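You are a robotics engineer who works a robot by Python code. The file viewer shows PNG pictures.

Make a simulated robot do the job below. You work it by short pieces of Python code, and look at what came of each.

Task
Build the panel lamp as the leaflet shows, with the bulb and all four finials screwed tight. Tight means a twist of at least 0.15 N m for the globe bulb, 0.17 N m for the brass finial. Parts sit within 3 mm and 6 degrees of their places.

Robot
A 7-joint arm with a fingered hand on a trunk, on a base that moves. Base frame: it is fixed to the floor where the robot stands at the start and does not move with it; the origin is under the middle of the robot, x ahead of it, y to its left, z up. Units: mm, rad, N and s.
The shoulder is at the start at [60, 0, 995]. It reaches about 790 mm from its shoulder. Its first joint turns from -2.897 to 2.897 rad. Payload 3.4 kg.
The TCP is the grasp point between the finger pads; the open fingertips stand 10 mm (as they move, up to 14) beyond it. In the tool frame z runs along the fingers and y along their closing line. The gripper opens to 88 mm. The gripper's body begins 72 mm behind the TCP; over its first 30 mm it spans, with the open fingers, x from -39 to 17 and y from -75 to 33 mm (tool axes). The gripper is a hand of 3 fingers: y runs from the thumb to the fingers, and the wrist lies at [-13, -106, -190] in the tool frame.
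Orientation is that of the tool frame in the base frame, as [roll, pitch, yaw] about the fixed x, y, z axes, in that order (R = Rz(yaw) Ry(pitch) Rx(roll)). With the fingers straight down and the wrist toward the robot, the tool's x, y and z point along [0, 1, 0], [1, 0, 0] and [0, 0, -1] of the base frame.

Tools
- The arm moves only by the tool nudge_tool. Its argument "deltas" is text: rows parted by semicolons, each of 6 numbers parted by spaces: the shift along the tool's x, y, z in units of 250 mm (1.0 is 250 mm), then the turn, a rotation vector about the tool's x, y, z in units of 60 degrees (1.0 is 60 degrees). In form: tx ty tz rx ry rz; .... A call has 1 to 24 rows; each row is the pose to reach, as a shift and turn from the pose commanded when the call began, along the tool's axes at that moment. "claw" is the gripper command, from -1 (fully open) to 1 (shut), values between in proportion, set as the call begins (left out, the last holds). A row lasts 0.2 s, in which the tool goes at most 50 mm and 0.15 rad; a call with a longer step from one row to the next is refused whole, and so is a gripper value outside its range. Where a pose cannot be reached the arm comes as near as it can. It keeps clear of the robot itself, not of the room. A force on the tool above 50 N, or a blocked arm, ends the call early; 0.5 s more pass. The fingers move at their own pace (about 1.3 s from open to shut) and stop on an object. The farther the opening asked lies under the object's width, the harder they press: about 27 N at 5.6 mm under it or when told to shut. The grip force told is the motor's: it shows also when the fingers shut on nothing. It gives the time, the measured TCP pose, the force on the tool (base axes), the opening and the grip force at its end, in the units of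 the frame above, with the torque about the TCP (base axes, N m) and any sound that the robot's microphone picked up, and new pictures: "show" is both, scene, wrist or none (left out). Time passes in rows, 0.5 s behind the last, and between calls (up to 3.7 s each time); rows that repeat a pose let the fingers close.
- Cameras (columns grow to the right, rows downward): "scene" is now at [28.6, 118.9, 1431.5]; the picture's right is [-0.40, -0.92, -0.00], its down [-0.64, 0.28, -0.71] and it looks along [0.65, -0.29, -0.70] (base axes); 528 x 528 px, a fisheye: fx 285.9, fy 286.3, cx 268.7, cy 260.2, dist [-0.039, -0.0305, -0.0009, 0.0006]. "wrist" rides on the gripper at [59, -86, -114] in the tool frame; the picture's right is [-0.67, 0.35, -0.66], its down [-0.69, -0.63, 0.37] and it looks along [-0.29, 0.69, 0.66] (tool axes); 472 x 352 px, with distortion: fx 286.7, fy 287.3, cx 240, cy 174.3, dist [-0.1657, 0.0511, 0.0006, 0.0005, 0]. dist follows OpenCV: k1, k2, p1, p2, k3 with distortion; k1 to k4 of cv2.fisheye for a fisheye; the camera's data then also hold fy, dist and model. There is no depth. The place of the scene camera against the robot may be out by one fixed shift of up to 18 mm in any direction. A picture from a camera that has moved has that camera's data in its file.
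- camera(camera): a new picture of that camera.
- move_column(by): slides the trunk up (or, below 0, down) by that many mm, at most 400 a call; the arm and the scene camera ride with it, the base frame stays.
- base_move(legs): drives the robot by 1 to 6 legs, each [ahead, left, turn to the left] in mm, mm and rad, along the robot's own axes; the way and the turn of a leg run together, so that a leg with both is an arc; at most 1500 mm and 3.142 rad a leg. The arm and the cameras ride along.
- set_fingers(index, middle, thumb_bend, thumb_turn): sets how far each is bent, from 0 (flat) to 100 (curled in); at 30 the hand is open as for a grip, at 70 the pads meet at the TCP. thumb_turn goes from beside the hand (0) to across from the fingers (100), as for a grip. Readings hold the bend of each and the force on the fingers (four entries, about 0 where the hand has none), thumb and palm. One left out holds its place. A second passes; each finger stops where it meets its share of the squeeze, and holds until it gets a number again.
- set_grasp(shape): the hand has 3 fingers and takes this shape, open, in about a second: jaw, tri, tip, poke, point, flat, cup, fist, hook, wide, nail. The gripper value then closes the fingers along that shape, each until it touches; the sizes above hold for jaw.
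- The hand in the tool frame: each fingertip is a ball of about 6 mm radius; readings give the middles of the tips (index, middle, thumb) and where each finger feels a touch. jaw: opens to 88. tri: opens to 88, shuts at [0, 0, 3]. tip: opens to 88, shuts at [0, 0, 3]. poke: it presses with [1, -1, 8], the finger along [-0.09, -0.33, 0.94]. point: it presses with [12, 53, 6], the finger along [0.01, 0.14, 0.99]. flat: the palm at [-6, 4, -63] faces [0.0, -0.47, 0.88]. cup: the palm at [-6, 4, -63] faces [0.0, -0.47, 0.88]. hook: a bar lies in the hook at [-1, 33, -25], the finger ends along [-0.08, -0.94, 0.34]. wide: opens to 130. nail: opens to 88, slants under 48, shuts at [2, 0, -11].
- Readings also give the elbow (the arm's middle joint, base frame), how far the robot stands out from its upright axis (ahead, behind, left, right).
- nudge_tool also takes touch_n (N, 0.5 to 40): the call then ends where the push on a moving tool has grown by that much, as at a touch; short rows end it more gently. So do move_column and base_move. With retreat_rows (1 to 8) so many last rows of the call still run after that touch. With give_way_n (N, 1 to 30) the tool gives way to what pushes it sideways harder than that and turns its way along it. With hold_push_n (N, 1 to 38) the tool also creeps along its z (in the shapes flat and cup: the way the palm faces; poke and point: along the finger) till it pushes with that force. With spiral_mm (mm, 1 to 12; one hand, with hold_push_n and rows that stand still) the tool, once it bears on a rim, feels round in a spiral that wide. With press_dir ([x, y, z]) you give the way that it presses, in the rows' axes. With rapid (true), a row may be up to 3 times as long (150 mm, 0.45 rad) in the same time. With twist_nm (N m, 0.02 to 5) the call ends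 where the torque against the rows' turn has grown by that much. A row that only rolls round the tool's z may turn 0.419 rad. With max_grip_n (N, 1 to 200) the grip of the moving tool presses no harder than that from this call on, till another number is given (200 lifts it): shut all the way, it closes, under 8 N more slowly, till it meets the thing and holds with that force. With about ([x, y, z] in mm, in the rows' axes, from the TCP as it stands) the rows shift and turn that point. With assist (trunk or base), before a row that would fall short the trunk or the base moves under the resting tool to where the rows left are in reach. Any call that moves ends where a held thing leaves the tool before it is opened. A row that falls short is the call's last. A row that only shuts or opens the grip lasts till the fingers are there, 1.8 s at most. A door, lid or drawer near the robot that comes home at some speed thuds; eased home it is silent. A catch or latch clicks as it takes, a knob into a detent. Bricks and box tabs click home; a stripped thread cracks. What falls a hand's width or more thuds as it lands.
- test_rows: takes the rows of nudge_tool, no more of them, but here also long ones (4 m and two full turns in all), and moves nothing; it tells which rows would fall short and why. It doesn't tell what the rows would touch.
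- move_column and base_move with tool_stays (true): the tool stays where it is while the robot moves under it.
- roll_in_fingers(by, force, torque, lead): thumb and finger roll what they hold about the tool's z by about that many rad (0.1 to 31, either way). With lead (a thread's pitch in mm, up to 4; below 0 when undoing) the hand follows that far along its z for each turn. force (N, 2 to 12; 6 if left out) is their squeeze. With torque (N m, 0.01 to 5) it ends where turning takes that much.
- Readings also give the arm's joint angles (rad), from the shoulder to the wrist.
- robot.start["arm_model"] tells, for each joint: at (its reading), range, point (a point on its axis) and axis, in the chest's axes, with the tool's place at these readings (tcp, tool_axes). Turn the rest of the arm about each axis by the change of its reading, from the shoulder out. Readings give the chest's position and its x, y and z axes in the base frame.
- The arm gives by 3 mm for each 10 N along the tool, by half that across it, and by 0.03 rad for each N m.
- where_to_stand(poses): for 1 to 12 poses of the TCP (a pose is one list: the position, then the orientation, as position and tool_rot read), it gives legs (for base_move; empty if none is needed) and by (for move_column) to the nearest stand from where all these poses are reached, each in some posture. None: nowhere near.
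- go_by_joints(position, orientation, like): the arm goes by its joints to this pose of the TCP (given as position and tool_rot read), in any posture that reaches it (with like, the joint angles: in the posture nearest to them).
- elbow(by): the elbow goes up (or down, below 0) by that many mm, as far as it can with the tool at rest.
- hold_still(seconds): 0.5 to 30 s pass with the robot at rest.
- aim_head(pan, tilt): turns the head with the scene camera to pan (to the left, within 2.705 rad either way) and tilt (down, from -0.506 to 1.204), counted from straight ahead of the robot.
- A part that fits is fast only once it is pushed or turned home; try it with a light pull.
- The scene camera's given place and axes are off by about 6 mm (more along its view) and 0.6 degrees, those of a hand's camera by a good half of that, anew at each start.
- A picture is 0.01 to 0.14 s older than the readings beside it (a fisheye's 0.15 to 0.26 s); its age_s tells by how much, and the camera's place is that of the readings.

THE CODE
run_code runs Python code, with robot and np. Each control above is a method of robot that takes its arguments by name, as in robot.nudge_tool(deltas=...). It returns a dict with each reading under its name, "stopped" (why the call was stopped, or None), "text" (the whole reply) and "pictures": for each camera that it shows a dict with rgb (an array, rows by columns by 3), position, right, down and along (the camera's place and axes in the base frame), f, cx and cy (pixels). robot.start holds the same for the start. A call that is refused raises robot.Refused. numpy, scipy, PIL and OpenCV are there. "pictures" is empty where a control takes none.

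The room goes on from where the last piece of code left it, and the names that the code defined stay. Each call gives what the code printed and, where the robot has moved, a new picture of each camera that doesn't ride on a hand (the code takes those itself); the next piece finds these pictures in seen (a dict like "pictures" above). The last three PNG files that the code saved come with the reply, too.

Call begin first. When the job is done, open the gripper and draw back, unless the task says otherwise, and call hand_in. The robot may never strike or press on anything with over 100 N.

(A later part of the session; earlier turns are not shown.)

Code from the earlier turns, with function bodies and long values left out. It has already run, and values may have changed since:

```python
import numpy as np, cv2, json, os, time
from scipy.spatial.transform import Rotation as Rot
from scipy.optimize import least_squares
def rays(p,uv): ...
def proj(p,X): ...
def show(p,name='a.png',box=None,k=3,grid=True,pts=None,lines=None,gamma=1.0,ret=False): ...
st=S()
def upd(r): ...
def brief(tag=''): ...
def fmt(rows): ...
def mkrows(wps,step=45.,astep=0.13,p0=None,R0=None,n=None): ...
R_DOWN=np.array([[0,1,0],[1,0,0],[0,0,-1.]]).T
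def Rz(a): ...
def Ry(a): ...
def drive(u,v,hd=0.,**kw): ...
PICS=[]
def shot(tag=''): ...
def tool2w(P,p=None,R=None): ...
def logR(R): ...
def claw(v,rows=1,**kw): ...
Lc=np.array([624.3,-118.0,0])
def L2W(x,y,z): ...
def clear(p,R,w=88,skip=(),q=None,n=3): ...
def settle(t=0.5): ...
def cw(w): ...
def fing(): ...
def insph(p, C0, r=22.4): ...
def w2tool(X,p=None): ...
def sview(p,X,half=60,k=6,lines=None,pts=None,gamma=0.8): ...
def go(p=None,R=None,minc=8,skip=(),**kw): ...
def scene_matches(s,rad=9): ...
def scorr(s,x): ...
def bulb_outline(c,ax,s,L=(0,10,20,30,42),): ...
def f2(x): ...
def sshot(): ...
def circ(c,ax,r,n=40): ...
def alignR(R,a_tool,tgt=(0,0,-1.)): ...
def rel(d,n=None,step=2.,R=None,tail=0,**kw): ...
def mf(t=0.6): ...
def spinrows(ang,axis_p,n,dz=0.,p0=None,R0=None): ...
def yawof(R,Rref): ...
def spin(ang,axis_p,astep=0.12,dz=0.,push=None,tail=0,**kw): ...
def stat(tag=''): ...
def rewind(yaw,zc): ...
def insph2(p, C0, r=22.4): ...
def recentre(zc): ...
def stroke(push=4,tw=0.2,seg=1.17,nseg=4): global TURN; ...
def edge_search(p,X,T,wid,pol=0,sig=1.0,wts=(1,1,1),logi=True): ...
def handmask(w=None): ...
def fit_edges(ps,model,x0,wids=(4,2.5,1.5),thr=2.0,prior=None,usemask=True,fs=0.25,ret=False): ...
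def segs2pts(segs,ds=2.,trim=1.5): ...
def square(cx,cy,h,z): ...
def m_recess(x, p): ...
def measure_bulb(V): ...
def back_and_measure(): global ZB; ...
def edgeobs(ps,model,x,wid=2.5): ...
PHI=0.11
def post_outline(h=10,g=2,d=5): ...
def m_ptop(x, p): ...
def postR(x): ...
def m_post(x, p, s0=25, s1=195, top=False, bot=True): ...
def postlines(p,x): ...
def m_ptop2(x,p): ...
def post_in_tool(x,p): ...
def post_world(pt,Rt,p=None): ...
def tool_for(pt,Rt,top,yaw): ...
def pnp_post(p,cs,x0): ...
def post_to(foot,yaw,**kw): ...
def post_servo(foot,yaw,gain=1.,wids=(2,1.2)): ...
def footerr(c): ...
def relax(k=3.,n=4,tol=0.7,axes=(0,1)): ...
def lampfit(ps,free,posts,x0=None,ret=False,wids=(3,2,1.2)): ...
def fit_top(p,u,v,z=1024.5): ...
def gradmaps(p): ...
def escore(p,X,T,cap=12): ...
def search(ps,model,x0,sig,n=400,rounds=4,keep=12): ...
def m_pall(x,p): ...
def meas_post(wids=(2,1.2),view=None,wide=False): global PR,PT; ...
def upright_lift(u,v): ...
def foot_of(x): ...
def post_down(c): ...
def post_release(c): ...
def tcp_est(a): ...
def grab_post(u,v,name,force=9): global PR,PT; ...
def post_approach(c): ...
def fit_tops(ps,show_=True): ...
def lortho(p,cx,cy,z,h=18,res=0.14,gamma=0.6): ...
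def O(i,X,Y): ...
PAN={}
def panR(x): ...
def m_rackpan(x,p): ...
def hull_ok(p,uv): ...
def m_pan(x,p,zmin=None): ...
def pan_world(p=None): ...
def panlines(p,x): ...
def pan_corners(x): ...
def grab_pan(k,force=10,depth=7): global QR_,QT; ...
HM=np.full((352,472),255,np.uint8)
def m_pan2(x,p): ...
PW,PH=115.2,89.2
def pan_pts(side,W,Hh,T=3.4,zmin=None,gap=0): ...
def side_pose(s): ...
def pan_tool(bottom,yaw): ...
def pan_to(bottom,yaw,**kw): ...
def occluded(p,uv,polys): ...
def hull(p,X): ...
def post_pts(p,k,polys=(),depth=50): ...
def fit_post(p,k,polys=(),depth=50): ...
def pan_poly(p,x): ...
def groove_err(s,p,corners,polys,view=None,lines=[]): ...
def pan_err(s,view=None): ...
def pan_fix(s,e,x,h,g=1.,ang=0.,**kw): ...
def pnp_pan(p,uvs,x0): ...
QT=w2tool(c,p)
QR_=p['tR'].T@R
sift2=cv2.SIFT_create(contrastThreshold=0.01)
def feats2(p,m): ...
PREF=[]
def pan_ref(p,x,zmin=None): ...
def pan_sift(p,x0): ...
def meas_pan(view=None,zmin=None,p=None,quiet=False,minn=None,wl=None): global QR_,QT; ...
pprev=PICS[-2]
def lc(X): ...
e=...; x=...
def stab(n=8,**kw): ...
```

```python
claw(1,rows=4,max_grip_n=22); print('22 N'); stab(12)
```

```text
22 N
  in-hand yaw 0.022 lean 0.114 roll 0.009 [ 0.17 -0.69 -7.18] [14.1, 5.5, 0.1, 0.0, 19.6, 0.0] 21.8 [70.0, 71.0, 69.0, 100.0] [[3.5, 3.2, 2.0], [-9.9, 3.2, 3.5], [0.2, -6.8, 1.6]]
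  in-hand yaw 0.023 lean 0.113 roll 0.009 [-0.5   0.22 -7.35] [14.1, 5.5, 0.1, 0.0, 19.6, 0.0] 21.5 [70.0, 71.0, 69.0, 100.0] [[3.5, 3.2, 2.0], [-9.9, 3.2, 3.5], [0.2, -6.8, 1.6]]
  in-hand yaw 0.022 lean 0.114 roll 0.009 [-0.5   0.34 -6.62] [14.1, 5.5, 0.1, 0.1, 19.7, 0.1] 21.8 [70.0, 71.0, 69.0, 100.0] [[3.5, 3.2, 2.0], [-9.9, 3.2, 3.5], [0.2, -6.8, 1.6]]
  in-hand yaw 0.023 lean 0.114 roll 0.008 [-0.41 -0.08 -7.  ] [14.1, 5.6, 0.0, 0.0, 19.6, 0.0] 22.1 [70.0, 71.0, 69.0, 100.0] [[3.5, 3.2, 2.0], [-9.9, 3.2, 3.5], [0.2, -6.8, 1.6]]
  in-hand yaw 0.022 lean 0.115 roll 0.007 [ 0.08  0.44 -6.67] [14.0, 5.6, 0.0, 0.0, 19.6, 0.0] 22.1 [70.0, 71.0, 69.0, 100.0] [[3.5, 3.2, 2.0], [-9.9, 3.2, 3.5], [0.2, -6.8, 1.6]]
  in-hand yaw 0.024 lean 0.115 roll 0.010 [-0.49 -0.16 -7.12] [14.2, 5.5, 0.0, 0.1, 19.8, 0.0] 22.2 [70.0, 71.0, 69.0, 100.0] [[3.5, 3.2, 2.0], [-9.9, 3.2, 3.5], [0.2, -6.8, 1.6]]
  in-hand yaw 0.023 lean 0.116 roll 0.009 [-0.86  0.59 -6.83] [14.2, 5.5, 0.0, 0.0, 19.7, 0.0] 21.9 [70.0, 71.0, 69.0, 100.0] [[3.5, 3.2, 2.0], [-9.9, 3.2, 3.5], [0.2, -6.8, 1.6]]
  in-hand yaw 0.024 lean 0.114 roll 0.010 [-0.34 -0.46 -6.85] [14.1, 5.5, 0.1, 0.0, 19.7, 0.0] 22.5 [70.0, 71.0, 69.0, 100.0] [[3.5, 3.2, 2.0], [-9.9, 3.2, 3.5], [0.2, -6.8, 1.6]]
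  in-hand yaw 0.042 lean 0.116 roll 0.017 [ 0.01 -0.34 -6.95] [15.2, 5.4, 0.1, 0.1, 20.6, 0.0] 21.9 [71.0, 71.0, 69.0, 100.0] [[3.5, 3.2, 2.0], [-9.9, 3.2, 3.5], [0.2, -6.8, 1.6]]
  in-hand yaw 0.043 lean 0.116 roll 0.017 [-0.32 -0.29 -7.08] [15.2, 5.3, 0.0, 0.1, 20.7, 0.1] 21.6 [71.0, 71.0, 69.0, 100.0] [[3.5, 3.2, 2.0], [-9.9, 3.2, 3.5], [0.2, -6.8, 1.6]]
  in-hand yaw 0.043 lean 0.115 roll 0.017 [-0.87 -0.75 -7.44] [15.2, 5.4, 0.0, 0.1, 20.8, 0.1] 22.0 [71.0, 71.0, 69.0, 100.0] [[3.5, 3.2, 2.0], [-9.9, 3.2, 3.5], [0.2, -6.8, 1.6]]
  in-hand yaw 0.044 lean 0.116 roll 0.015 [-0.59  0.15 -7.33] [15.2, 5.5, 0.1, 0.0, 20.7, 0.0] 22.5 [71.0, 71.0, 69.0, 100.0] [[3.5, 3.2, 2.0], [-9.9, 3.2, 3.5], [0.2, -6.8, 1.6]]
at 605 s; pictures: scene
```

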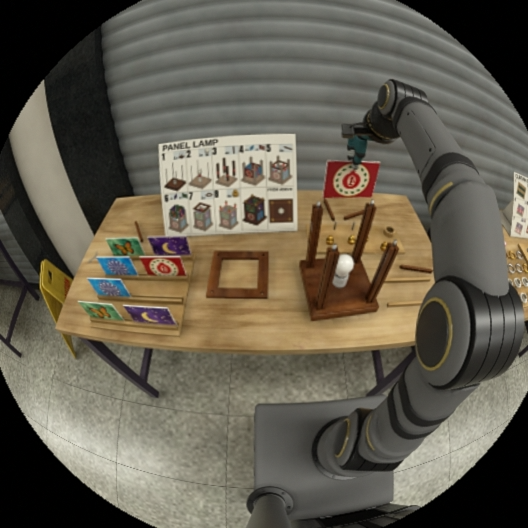

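```python
def pan_align(s,hs=(22,17,12,7,3.5,2.5),tol=0.45,maxit=14):
    e,x=pan_err(s); i=0
    for it in range(maxit):
        bad=np.abs(e[:,0]).max()>2.5 or abs(e[:,1].mean())>2 or abs(x[5])>0.02
        h=hs[min(i,len(hs)-1)]
        if bad and it: h=max(e[:,2].min(),h)
        else: i+=1
        pan_fix(s,e,x,h,1. if i<3 or bad else 0.75,1. if i<2 else (0.6 if max(abs(x[4]),abs(x[5]))>0.012 else 0)); e,x=pan_err(s)
        if i>=len(hs)-1 and np.abs(e[:,0]).max()<tol and abs(e[:,1].mean())<0.8 and e[:,2].max()<5: break
    return e,x
e,x=pan_align('B')
e,x=pan_err('B','a.png')
```

```text
top [ 689.54 -111.17 1162.33] yaw 0.110 lean 0.026 roll 0.007 | tool [-0.59  0.14 -7.34] [ 57.87 -12.72  80.36 -57.21  -7.82  82.13] (185, 0.1) 193
  normal -1.97 -1.61 along 0.39 height 29.1 28.2 [(121, 0.17), array([ 0.7, -1.1]), (128, 0.23), array([ 0.3, -0.5])]
top [ 689.26 -110.4  1155.65] yaw 0.104 lean -0.000 roll 0.007 | tool [-0.84 -0.55 -6.76] [ 57.57 -13.54  80.95 -57.5   -8.49  82.69] (184, 0.11) 152
  normal 0.07 -0.13 along 0.75 height 22.3 21.6 [(117, 0.15), array([ 1. , -0.6]), (126, 0.21), array([ 0.5, -0.1])]
top [ 689.63 -111.37 1149.99] yaw 0.105 lean -0.001 roll 0.007 | tool [-0.5   0.2  -6.31] [ 57.91 -12.84  81.4  -57.16  -7.63  83.15] (184, 0.1) 168
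  normal 0.44 0.23 along -0.45 height 16.7 15.9 [(119, 0.14), array([ 0.9, -0.8]), (117, 0.26), array([0.5, 0.4])]
top [ 689.25 -111.29 1146.95] yaw 0.113 lean -0.001 roll 0.004 | tool [-0.7  -0.11 -6.  ] [ 57.86 -13.12  81.61 -57.21  -8.    83.54] (180, 0.1) 184
  normal -0.99 -0.06 along -0.24 height 13.5 13.0 [(113, 0.2), array([ 1.6, -0.6]), (116, 0.21), array([ 1.3, -0.2])]
top [ 689.16 -111.8  1139.59] yaw 0.104 lean -0.001 roll 0.003 | tool [-0.18 -0.75 -7.32] [ 58.27 -13.76  80.36 -56.8   -8.53  82.17] (179, 0.11) 177
  normal 0.71 0.46 along -0.52 height 6.1 5.7 [(109, 0.14), array([ 0.3, -1.5]), (103, 0.19), array([ 0.1, -0.2])]
top [ 688.81 -109.99 1137.29] yaw 0.105 lean -0.001 roll 0.004 | tool [-0.91 -0.46 -6.98] [ 57.61 -13.54  80.65 -57.45  -8.19  82.56] (175, 0.1) 186
  normal 0.13 -0.05 along -0.31 height 3.8 3.4 [(102, 0.15), array([0.5, 0.5]), (105, 0.21), array([0.3, 1.2])]
top [ 688.8  -109.99 1137.3 ] yaw 0.105 lean -0.001 roll 0.004 | tool [-0.91 -0.47 -7.  ] [ 57.61 -13.54  80.64 -57.45  -8.19  82.55] (175, 0.1) 218
  normal 0.13 -0.06 along -0.30 height 3.8 3.4 [(101, 0.13), array([0.5, 0.4]), (105, 0.22), array([0.3, 1.2])]
at 609 s; pictures: scene, a.png
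```

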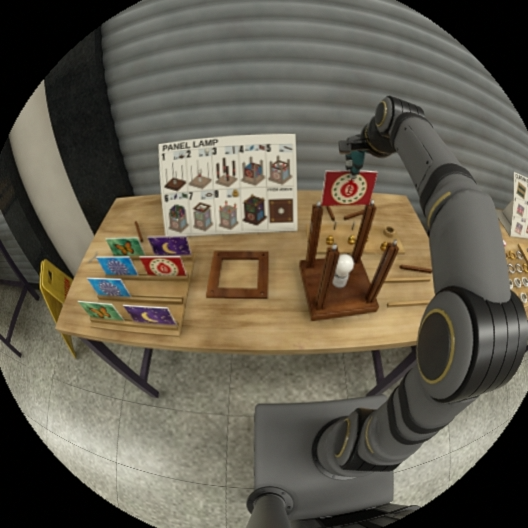

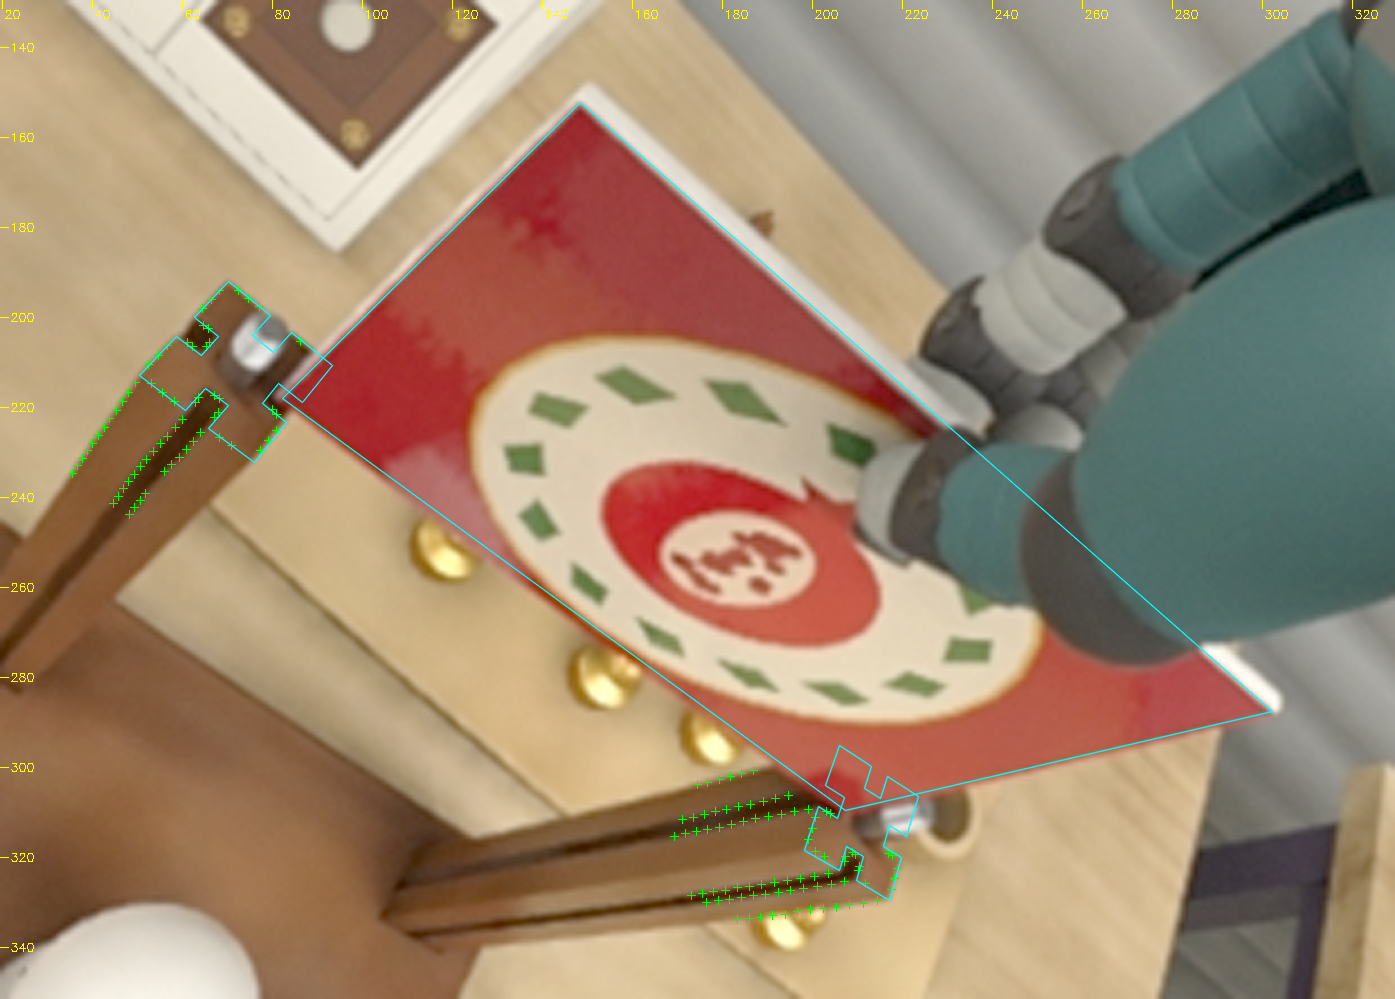

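```python
r=rel([0,0,-8],step=1,touch_n=2); brief()
e,x=pan_err('B','a.png')
```

```text
p [ 688.5 -109.9 1123.1] z [ 0.12 -0.   -0.99] y [0.99 0.06 0.12] F [-0.2  1.  -0.4] M [ 0.03  0.01 -0.01] w 0.1 gf 22.0 stop None
top [ 687.65 -110.38 1129.47] yaw 0.107 lean -0.008 roll 0.007 | tool [-0.47 -0.17 -6.43] [ 58.33 -12.73  81.08 -56.72  -7.17  83.35] (180, 0.1) 129
  normal 0.42 -0.01 along 0.58 height -3.8 -4.6 [(97, 0.2), array([-0.4, -0.6]), (93, 0.19), array([-0. ,  0.4])]
at 611 s; pictures: scene, a.png
```

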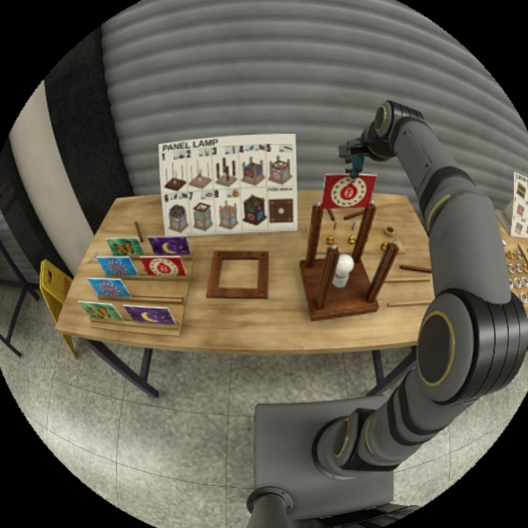

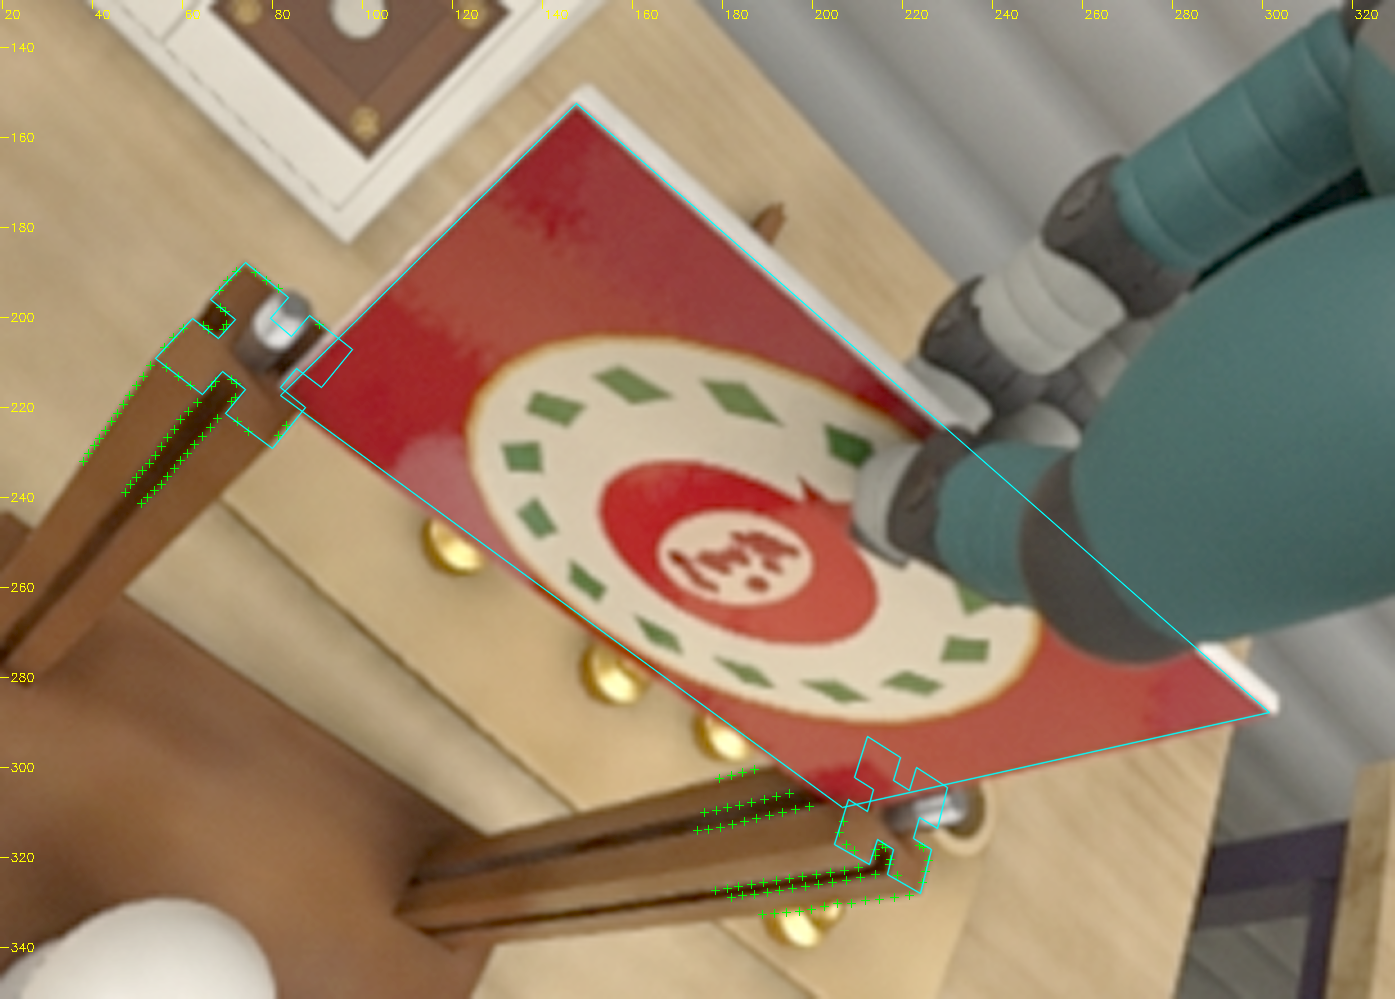

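```python
r=rel([0,0,-26],step=2,touch_n=4); brief(); relax(k=2.5,tol=0.9)
r=rel([0,0,-40],step=3,touch_n=4); brief(); relax(k=2.5,tol=0.9)
for s in ('B','F','L','R','R2'):
    c,y=side_pose(s)
    for pit in (-0.115,0,0.1,0.2):
        R=Rz(y)@Ry(pit)@R_DOWN; print(s,pit,clear(c+[0,0,935],R,12,n=4))
```

```text
p [ 689.1 -110.3 1096.6] z [ 0.12 -0.   -0.99] y [0.99 0.06 0.12] F [-0.7 -0.4 -0.5] M [-0.    0.01 -0.01] w 0.1 gf 22.1 stop None
relaxed [-0.04  0.03 -0.54] [ 689.18 -110.39 1096.5 ]
 p [ 690.1 -109.9 1056.5] z [ 0.12 -0.   -0.99] y [0.99 0.06 0.12] F [-0.2 -0.3 -0.4] M [-0.01 -0.05 -0.02] w 0.1 gf 21.9 stop None
relaxed [ 0.12 -0.14  0.07] [ 690.03 -109.82 1056.4 ]
B -0.115 [(-9, 'postFL', 29), (-7, 'rodFL', 29), (14, 'postBR', 16), (19, 'bulb', 11)]
B 0 [(9, 'rodFL', 29), (10, 'postFL', 29), (14, 'postBR', 17), (21, 'bulb', 11)]
B 0.1 [(13, 'postBR', 17), (23, 'bulb', 11), (23, 'rodBR', 25), (25, 'rodFL', 29)]
B 0.2 [(11, 'postBR', 25), (16, 'rodBR', 25), (25, 'bulb', 2), (33, 'postBL', 25)]
F -0.115 [(14, 'bulb', 4), (14, 'postFR', 16), (25, 'rodFR', 16), (34, 'postFL', 22)]
F 0 [(12, 'bulb', 4), (14, 'postFR', 17), (25, 'rodFR', 17), (35, 'postFL', 23)]
F 0.1 [(11, 'bulb', 4), (13, 'postFR', 17), (23, 'rodFR', 25), (34, 'postFL', 23)]
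F 0.2 [(7, 'bulb', 6), (11, 'postFR', 25), (16, 'rodFR', 25), (33, 'postFL', 25)]
L -0.115 [(-9, 'postFR', 29), (-7, 'rodFR', 29), (14, 'postBL', 16), (20, 'bulb', 11)]
L 0 [(9, 'rodFR', 29), (10, 'postFR', 29), (14, 'postBL', 17), (22, 'bulb', 11)]
L 0.1 [(13, 'postBL', 17), (23, 'rodBL', 25), (24, 'bulb', 11), (25, 'rodFR', 29)]
L 0.2 [(11, 'postBL', 25), (16, 'rodBL', 25), (26, 'bulb', 2), (33, 'postFL', 25)]
R -0.115 [(-9, 'postBL', 29), (-7, 'rodBL', 29), (14, 'postFR', 16), (19, 'bulb', 11)]
R 0 [(9, 'rodBL', 29), (10, 'postBL', 29), (14, 'postFR', 17), (21, 'bulb', 11)]
R 0.1 [(13, 'postFR', 17), (23, 'bulb', 11), (23, 'rodFR', 25), (25, 'rodBL', 29)]
R 0.2 [(11, 'postFR', 25), (16, 'rodFR', 25), (24, 'bulb', 2), (33, 'postBR', 25)]
R2 -0.115 [(13, 'bulb', 4), (14, 'postBR', 16), (25, 'rodBR', 16), (34, 'postFR', 22)]
R2 0 [(11, 'bulb', 4), (14, 'postBR', 17), (25, 'rodBR', 17), (35, 'postFR', 23)]
R2 0.1 [(10, 'bulb', 4), (13, 'postBR', 17), (23, 'rodBR', 25), (34, 'postFR', 23)]
R2 0.2 [(6, 'bulb', 6), (11, 'postBR', 25), (16, 'rodBR', 25), (33, 'postFR', 25)]
at 619 s; pictures: scene
```

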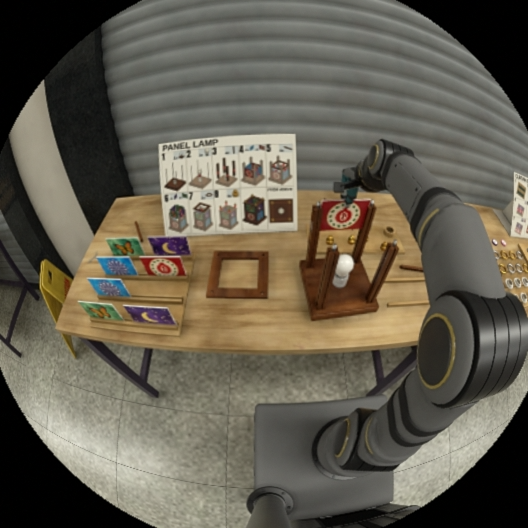

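```python
def repose(Rn,gp=(0,-1,2.5),**kw):
    g=tool2w(gp)[0]; n=max(1,int(np.linalg.norm(logR(st.R.T@Rn))/0.03)); 
    wps=[]
    for i in range(1,n+1):
        Ri=st.R@Rot.from_rotvec(logR(st.R.T@Rn)*i/n).as_matrix(); wps.append((g-Ri@np.array(gp,float),Ri))
    rows=mkrows(wps,n=1); return upd(robot.nudge_tool(deltas=fmt(rows+rows[-1:]),**kw))
claw(1,rows=2,max_grip_n=12)
repose(Rz(PHI-0.02)@Ry(0.06)@R_DOWN); brief(); fing(); relax(k=2.5,tol=0.9)
print(clear(np.r_[st.p[:2],933],st.R,14,q=st.q))
a=shot(); show(a,'a.png',k=2)
```

```text
p [ 689.8 -110.3 1057.5] z [-0.06 -0.01 -1.  ] y [ 0.99  0.09 -0.06] F [ 1.4  1.  -0.8] M [-0.01  0.02  0.02] w 0.1 gf 12.2 stop None
w 0.1 gf 12.2 tips [[0.8, 1.9, 3.0], [-8.6, 4.0, 2.1], [-0.5, -8.0, 2.0]] ff [10.4, 2.8, 0.1, 0.0, 11.5, 0.0] bend [71.0, 71.0, 69.0, 100.0]
relaxed [ 0.15  0.59 -0.32] [ 689.71 -109.85 1058.4 ]
[(14, 'postBR', 17), (20, 'postFL', 29), (21, 'rodFL', 29)]
at 624 s; pictures: scene, a.png
```

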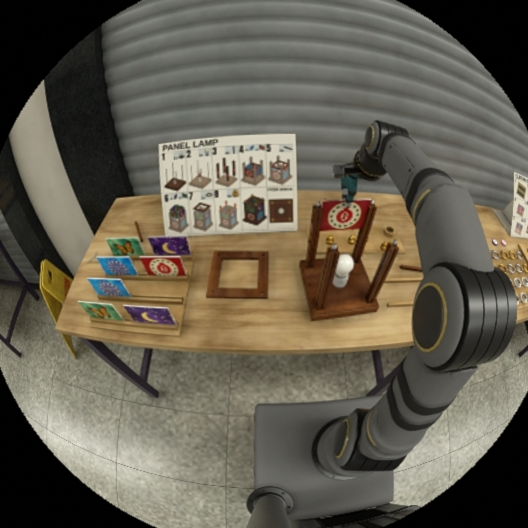

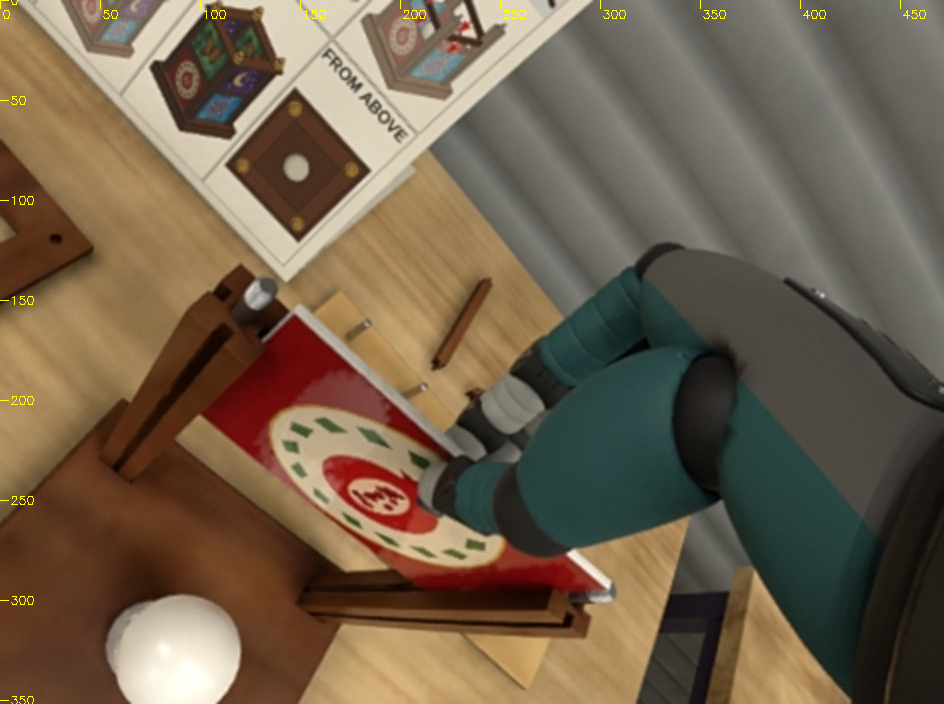

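```python
r=rel([0,0,-60],step=4,touch_n=4); brief(); relax(k=2.5,tol=0.9)
r=rel([0,0,950-st.p[2]],step=3,touch_n=4); brief(); relax(k=2.5,tol=0.9)
r=rel([0,0,-22],step=1,touch_n=3); brief(); fing()
a=shot(); show(a,'a.png',k=2,lines=[proj(a,[L2W(63.5,y,z) for y,z in ((55,852),(0,852),(-55,852),(-55,942),(0,942),(55,942),(55,852))])])
```

```text
p [ 689.8 -109.5  996.7] z [-0.06 -0.01 -1.  ] y [ 0.99  0.09 -0.06] F [0.1 0.8 0.2] M [-0.01 -0.02 -0.01] w 0.1 gf 12.1 stop None
relaxed [ 0.04  0.89 -0.31] [ 689.65 -109.44  996.5 ]
 p [ 690.1 -109.   951.5] z [-0.06 -0.01 -1.  ] y [ 0.99  0.09 -0.06] F [-0.3  0.7  0.3] M [ 0.01 -0.04 -0.03] w 0.1 gf 12.2 stop None
relaxed [ 0.32 -0.2  -0.42] [ 692.03 -109.42  950.4 ]
 p [ 689.8 -109.9  934.9] z [-0.06 -0.01 -1.  ] y [ 0.99  0.09 -0.06] F [0.3 0.1 1.2] M [-0.02 -0.03 -0.02] w 0.1 gf 12.0 stop stopped in row 19: the force on the tool changed by as much as was asked; the commanded pose now lies on the row's line, as far along as the tool got
w 0.1 gf 12.0 tips [[2.7, 3.2, 3.2], [-10.2, 4.4, 3.0], [-1.3, -8.5, 2.1]] ff [9.0, 2.3, 0.0, 0.0, 10.8, 0.0] bend [70.0, 71.0, 69.0, 100.0]
at 638 s; pictures: scene, a.png
```

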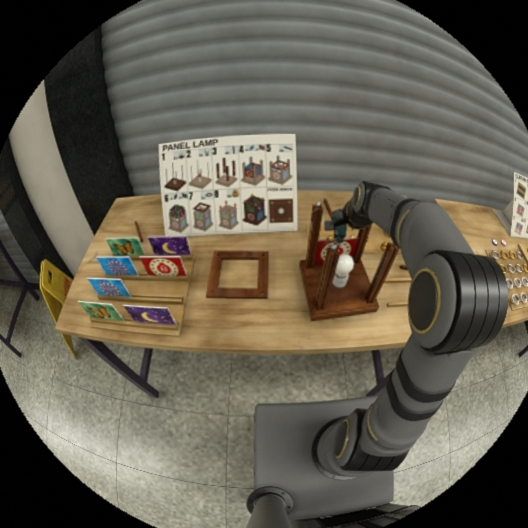

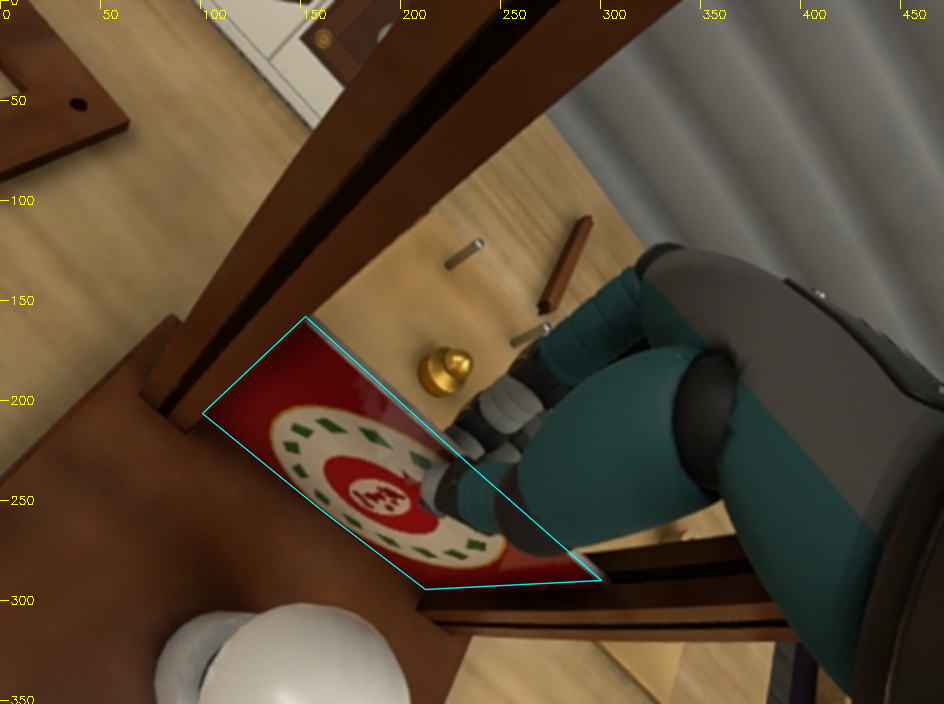

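```python
def pan_release():
    claw(cw(14),rows=2); r=rel([0,0,25],step=5,touch_n=4)
    if r.get('stopped'): brief(); raise RuntimeError('snag')
    go([st.p[0],st.p[1],1130],minc=4,quiet=True)
pan_release()
def fetch_pan(k):
    global QT,QR_
    go([580,st.p[1],1130],R_DOWN,quiet=True)
    drive(100 if k[1] in '01' else 150,PAN[k][1]-30)
    claw(cw(24)); PREF.clear()
    go([PAN[k][0],PAN[k][1],1000],R_DOWN,quiet=True)
    p,x=grab_pan(k,force=22)
    F=mf(); print(F)
    r=rel([0,0,24],step=3,touch_n=5)
    if r.get('stopped'): brief(); raise RuntimeError('stuck in the rack')
    rel([0,0,96],step=12); fing(); meas_pan(view='a.png')
fetch_pan('r2')
```

```text
base [153.03 314.66   0.01] None
w 0.0 gf 21.9 tips [[4.4, 3.3, 3.8], [-10.3, 3.3, 1.4], [0.0, -5.6, 1.9]] ff [14.3, 5.4, 0.1, 0.0, 19.5, 0.1] bend [70.0, 71.0, 69.0, 100.0]
 p [655.1 342.1 911. ] z [ 0.  0. -1.] y [ 1. -0.  0.] F [-0.3 -0.7  0.8] M [-0.   -0.02  0.  ] w 0.0 gf 21.9 stop None
top [654.28 341.65 913.88] yaw 0.001 lean 0.025 roll -0.010 | tool [-0.43 -0.79 -2.88] [ 56.1   -3.17  86.97 -59.09  -2.9   85.6 ] (94, 0.04) 0
[-0.06 -0.29  0.14]
w 0.0 gf 21.3 tips [[4.0, 3.0, 3.0], [-8.6, 5.4, 2.9], [-1.1, -6.1, 1.7]] ff [13.8, 6.6, 0.0, 0.1, 20.5, 0.1] bend [71.0, 70.0, 70.0, 100.0]
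top [ 654.97  340.8  1038.53] yaw 0.119 lean 0.116 roll 0.024 | tool [-0.88  1.12 -8.33] [ 57.31 -15.81  78.85 -57.1   -2.68  81.67] (184, 0.11) 23
at 661 s; pictures: scene, a.png
```

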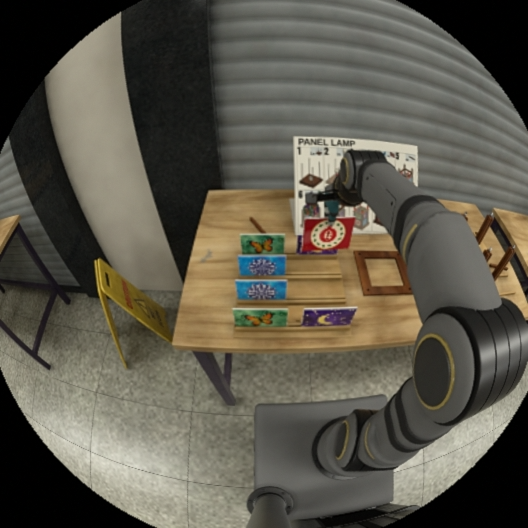

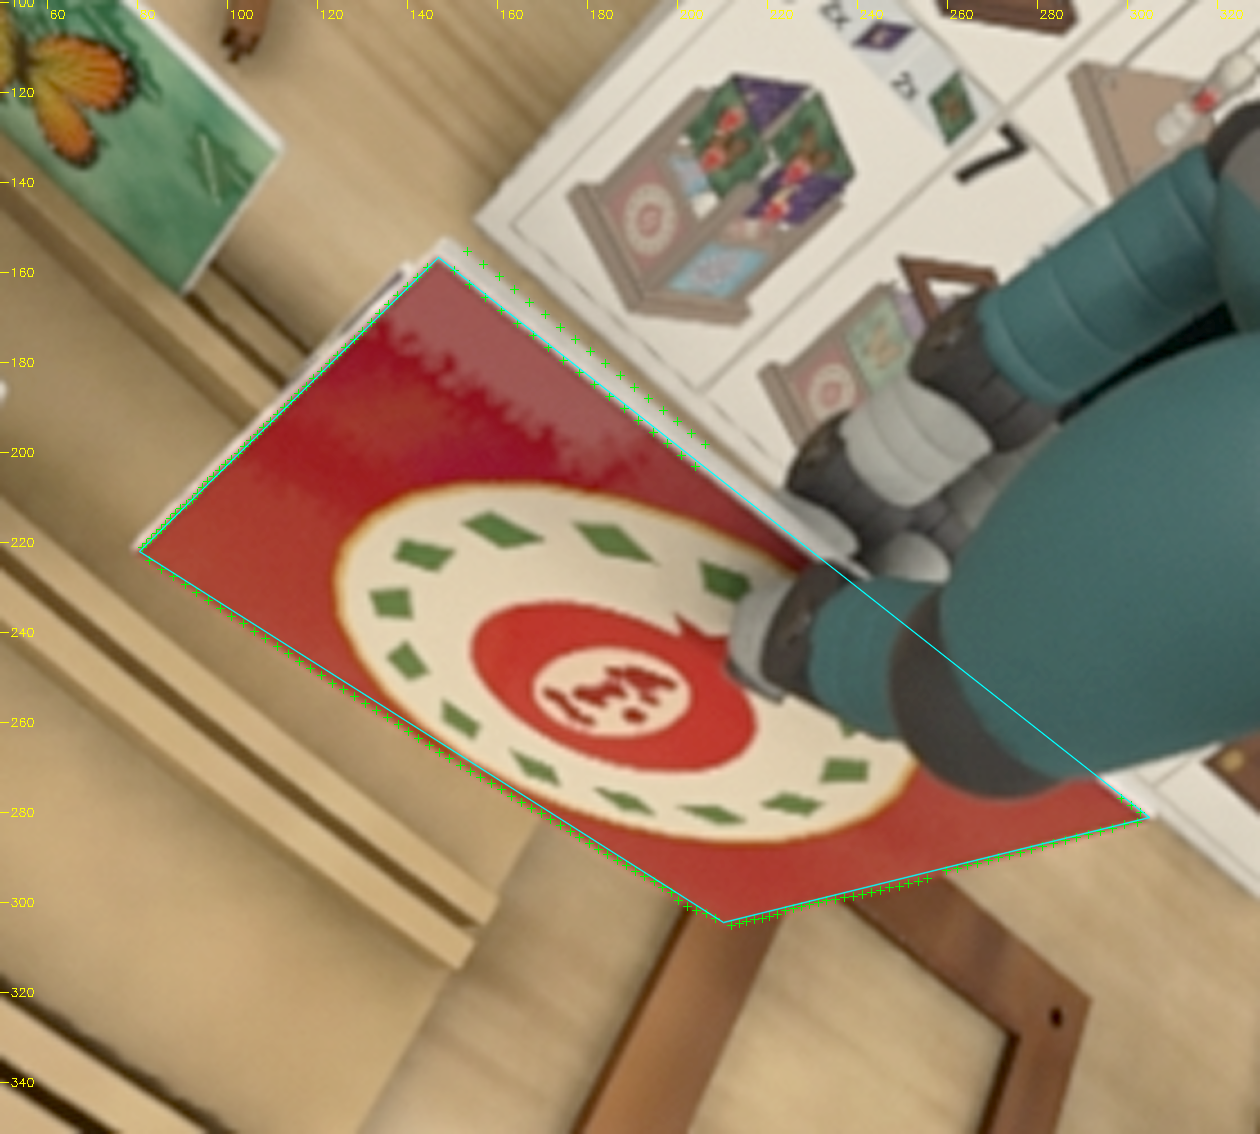

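```python
def carry_pan(s,base=(150,-100)):
    PREF[:]=PREF[-1:]
    pan_to([600,st.p[1]-20,1090],0,step=25,quiet=True); meas_pan()
    drive(*base)
    c,y=side_pose(s)
    pan_to(c+[0,0,1092],y,step=25,astep=0.1,quiet=True); meas_pan()
    pan_to(c+[0,0,1074],y,step=25,quiet=True); settle(); print(st.q)
def pan_enter(s,tries=3):
    for t in range(tries):
        e,x=pan_align(s,hs=(22,17,11,6,3.5,2.8) if t==0 else (4,3,2.8))
        if np.abs(e[:,0]).max()>0.8: raise RuntimeError('not aligned')
        r=rel([0,0,-e[:,2].max()-4.5],step=1,touch_n=2); brief()
        e,x=pan_err(s,'a.png')
        if e[:,2].max()<-2 and np.abs(e[:,0]).max()<1.5: return True
        rel([0,0,8],step=2,tail=1)
    return False
carry_pan('F')
ok=pan_enter('F'); print(ok)
```

```text
top [ 598.66  322.27 1180.62] yaw -0.023 lean -0.002 roll 0.010 | tool [-0.9   0.38 -9.54] [ 57.96 -15.7   77.36 -56.71  -5.08  80.62] (174, 0.11) 48
base [144.52 -96.51   0.01] None
top [ 559.52 -123.67 1178.76] yaw 0.059 lean -0.016 roll -0.007 | tool [-0.12 -0.16 -7.93] [ 58.3  -11.85  79.96 -56.78  -6.89  81.61] (183, 0.09) 78
[ 0.15 -0.38 -0.03  1.79  0.17  1.   -0.28]
top [ 559.61 -124.76 1162.76] yaw 0.104 lean 0.004 roll 0.001 | tool [ 0.14  0.24 -7.98] [ 58.45 -11.32  80.   -56.65  -6.77  81.46] (181, 0.09) 133
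  normal -0.66 -0.70 along 0.82 height 29.1 29.0 [(102, 0.33), array([ 0.8, -1.2]), (131, 0.16), array([ 0.6, -0.9])]
top [ 559.18 -123.36 1156.8 ] yaw -0.066 lean 0.009 roll 0.001 | tool [ 1.51  0.81 -7.78] [ 59.89  -2.12  80.87 -54.32 -17.23  80.72] (192, 0.09) 92
  normal 9.48 -10.26 along 1.69 height 23.2 23.1 [(100, 0.26), array([-0.5, -0.3]), (94, 0.15), array([-0.4, -0.5])]
top [ 560.35 -126.04 1156.03] yaw 0.166 lean 0.028 roll 0.001 | tool [ 1.2   1.31 -7.44] [ 59.93  -7.12  80.61 -54.93 -15.87  81.04] (191, 0.09) 111
  normal -4.96 1.78 along -1.76 height 22.4 22.3 [(127, 0.17), array([-0.1, -0.2]), (133, 0.27), array([-0.2,  0.1])]
top [ 558.39 -124.91 1157.13] yaw 0.120 lean -0.003 roll -0.009 | tool [ 0.93  0.33 -7.58] [ 59.21  -8.97  80.68 -55.77 -16.09  80.68] (186, 0.1) 134
  normal -1.90 -0.41 along -0.22 height 22.9 23.9 [(107, 0.18), array([ 0.4, -0.6]), (133, 0.24), array([ 0.5, -1.2])]
top [ 558.31 -123.08 1150.71] yaw 0.145 lean -0.010 roll -0.006 | tool [ 1.61 -0.79 -9.46] [ 60.39 -11.3   78.34 -54.76 -14.51  79.48] (189, 0.14) 145
  normal -1.85 2.46 along 0.91 height 16.7 17.4 [(102, 0.13), array([-0.3, -0.2]), (127, 0.26), array([-0.1,  0.2])]
top [ 560.61 -125.4  1142.93] yaw 0.112 lean 0.003 roll -0.011 | tool [ 0.11  0.14 -7.99] [ 58.42 -11.14  80.02 -56.74 -14.14  80.55] (181, 0.08) 151
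  normal -0.49 -0.11 along -1.37 height 8.6 9.9 [(103, 0.21), array([ 1.1, -0.6]), (112, 0.3), array([ 1.1, -0.6])]
top [ 560.17 -123.5  1139.14] yaw 0.113 lean 0.004 roll -0.011 | tool [ 0.18  0.13 -7.1 ] [ 58.52 -11.3   80.88 -56.64 -14.13  81.46] (181, 0.08) 167
  normal 0.23 0.72 along -0.82 height 4.8 6.1 [(89, 0.19), array([-0.1,  0.5]), (111, 0.21), array([0.2, 1. ])]
top [ 558.66 -123.38 1138.37] yaw 0.245 lean 0.006 roll -0.003 | tool [-0.36  0.55 -7.16] [ 58.25 -18.91  79.22 -56.17  -6.09  82.93] (180, 0.08) 145
  normal -8.43 7.28 along 0.74 height 4.5 4.8 [(77, 0.17), array([-0.5,  0. ]), (123, 0.23), array([-0.2,  0. ])]
top [ 559.69 -124.42 1136.95] yaw 0.123 lean 0.005 roll -0.003 | tool [-0.68  0.74 -7.91] [ 57.8  -19.38  78.4  -56.45  -5.11  82.25] (174, 0.08) 137
  normal -0.58 1.06 along -0.14 height 3.1 3.4 [(101, 0.1), array([-0.4, -0.5]), (104, 0.12), array([-0.2,  0.1])]
top [ 559.81 -124.19 1136.89] yaw 0.125 lean 0.004 roll -0.005 | tool [-0.09  0.73 -7.97] [ 58.27 -19.85  78.31 -55.85  -4.63  82.23] (175, 0.08) 137
  normal -0.55 1.48 along -0.66 height 2.9 3.5 [(97, 0.13), array([-0.4,  0.1]), (104, 0.13), array([-0.2,  0.6])]
top [ 559.67 -124.14 1137.09] yaw 0.090 lean 0.000 roll 0.003 | tool [-0.77  1.47 -7.14] [ 58.05 -17.89  79.11 -56.31  -4.62  83.15] (178, 0.1) 133
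  normal 0.82 -1.16 along 0.40 height 3.6 3.2 [(95, 0.13), array([0.4, 0.1]), (93, 0.11), array([0.6, 0.3])]
top [ 559.46 -123.94 1136.47] yaw 0.093 lean -0.001 roll 0.006 | tool [-0.56  0.78 -6.92] [ 58.74 -18.1   79.11 -55.75  -6.05  83.53] (172, 0.08) 133
  normal 1.45 -0.26 along 0.55 height 3.1 2.4 [(95, 0.14), array([-0.4,  0.2]), (99, 0.12), array([-0.3,  0.7])]
top [ 558.97 -124.56 1136.7 ] yaw 0.102 lean -0.003 roll 0.005 | tool [-0.56  1.05 -7.22] [ 58.8  -17.58  78.82 -55.71  -5.81  83.26] (177, 0.09) 158
  normal 0.10 -0.67 along 0.20 height 3.3 2.7 [(102, 0.14), array([-0.1,  0.1]), (101, 0.16), array([0.3, 0.3])]
top [ 558.89 -124.4  1136.67] yaw 0.102 lean -0.002 roll 0.005 | tool [-0.59  1.05 -7.28] [ 58.74 -17.64  78.77 -55.75  -5.68  83.2 ] (174, 0.08) 173
  normal -0.09 -0.71 along 0.24 height 3.3 2.7 [(101, 0.15), array([0. , 0.3]), (99, 0.15), array([0.1, 0.3])]
top [ 558.54 -126.26 1135.84] yaw 0.111 lean -0.003 roll 0.005 | tool [-0.29  0.7  -7.41] [ 59.05 -18.06  78.62 -55.45  -6.15  83.06] (172, 0.08) 162
  normal -0.11 0.30 along -0.52 height 2.4 1.8 [(94, 0.16), array([-0.8, -1.1]), (99, 0.17), array([-0.7, -0.6])]
 p [ 561.7 -126.  1123.1] z [ 0.14 -0.02 -0.99] y [0.99 0.01 0.14] F [-0.3  0.5  0.2] M [-0.    0.01  0.  ] w 0.0 gf 22.2 stop None
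top [ 560.57 -125.3  1129.98] yaw 0.091 lean -0.004 roll 0.006 | tool [ 0.6  -0.13 -6.99] [ 60.17 -17.6   79.16 -54.55  -7.99  83.4 ] (171, 0.07) 125
  normal 0.92 -0.45 along 0.61 height -3.3 -4.1 [(106, 0.18), array([ 1.5, -0.7]), (92, 0.15), array([ 1.2, -1.1])]
True
at 681 s; pictures: scene, a.png
```

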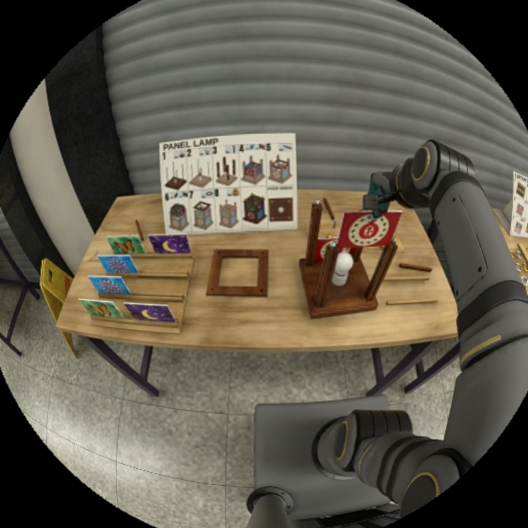

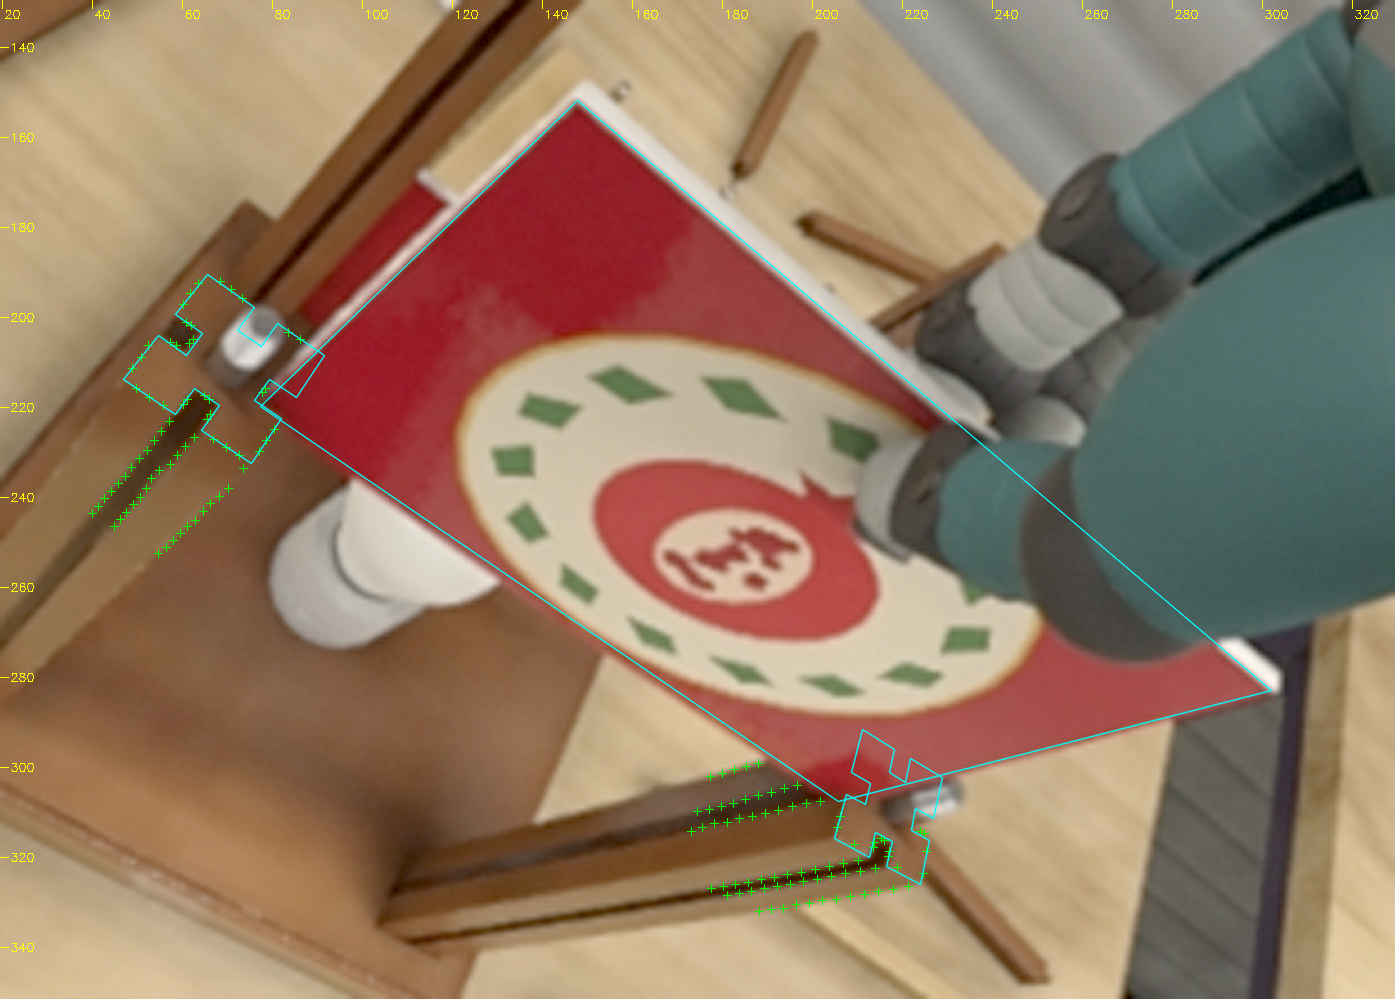

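```python
def pan_slide(s,zend=935,pitch=None):
    c,y=side_pose(s)
    r=rel([0,0,-26],step=2,touch_n=4); brief(); relax(k=2.5,tol=0.9)
    r=rel([0,0,max(1057,zend+15)-st.p[2]],step=3,touch_n=4); brief(); relax(k=2.5,tol=0.9)
    if zend<1000:
        cl=clear(np.r_[st.p[:2],zend-2],st.R,14,q=st.q); print(cl)
        if cl[0][0]<10 or pitch is not None:
            claw(1,rows=2,max_grip_n=12); repose(Rz(y-0.02)@Ry(-0.05 if pitch is None else pitch)@R_DOWN); fing(); relax(k=2.5,tol=0.9)
            cl=clear(np.r_[st.p[:2],zend-2],st.R,14,q=st.q); print(cl)
        if cl[0][0]<7: raise RuntimeError('no room')
        r=rel([0,0,-60],step=4,touch_n=4); brief(); relax(k=2.5,tol=0.9)
        r=rel([0,0,zend+13-st.p[2]],step=3,touch_n=4); brief(); relax(k=2.5,tol=0.9)
    r=rel([0,0,zend-7-st.p[2]],step=1,touch_n=3); brief(); fing()
    a=shot(); Rs=Rz(y); z0=zend-83
    show(a,'a.png',k=2,lines=[proj(a,[c+Rs@[-1.5,w,z] for w,z in ((55,z0),(0,z0),(-55,z0),(-55,z0+90),(0,z0+90),(55,z0+90),(55,z0))])])
    return abs(st.p[2]-zend)<3 and bool(r.get('stopped'))
ok=pan_slide('F'); print(ok)
if ok: pan_release()
```

```text
p [ 560.  -125.6 1094.7] z [ 0.15 -0.02 -0.99] y [0.99 0.01 0.15] F [-0.1 -0.  -0.2] M [ 0.    0.   -0.03] w 0.0 gf 22.0 stop None
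relaxed [-0.37  0.04 -0.52] [ 560.   -125.54 1094.7 ]
 p [ 559.6 -125.1 1057.1] z [ 0.14 -0.02 -0.99] y [0.99 0.01 0.14] F [0.3 0.1 0.9] M [0.03 0.02 0.05] w 0.0 gf 21.7 stop None
relaxed [ 0.23 -0.17 -0.19] [ 559.64 -124.94 1057.1 ]
[(12, 'bulb', 3), (14, 'postFR', 16), (25, 'rodFR', 16)]
 p [ 559.6 -124.8  997.9] z [ 0.15 -0.02 -0.99] y [0.99 0.01 0.15] F [-0.5  0.1 -0.7] M [ 0.02 -0.01  0.03] w 0.0 gf 22.1 stop None
relaxed [-0.17 -0.17 -0.56] [ 559.42 -124.92  997.8 ]
 p [ 560.2 -124.7  948.2] z [ 0.15 -0.02 -0.99] y [0.99 0.01 0.15] F [0.  0.2 0.6] M [ 0.   -0.01  0.06] w 0.0 gf 21.4 stop None
relaxed [ 0.31 -0.17 -0.72] [ 560.07 -125.19  949.8 ]
 p [ 560.1 -125.6  933.5] z [ 0.14 -0.02 -0.99] y [0.99 0.01 0.14] F [-0.3  0.7  0.8] M [-0.03  0.01  0.01] w 0.0 gf 22.0 stop stopped in row 18: the force on the tool changed by as much as was asked; the commanded pose now lies on the row's line, as far along as the tool got
w 0.0 gf 22.0 tips [[6.0, 2.6, 2.0], [-10.2, 5.1, 3.0], [-0.6, -5.8, 1.9]] ff [12.5, 7.6, 0.0, 0.0, 20.3, 0.1] bend [70.0, 70.0, 70.0, 100.0]
True
at 705 s; pictures: scene, a.png
```

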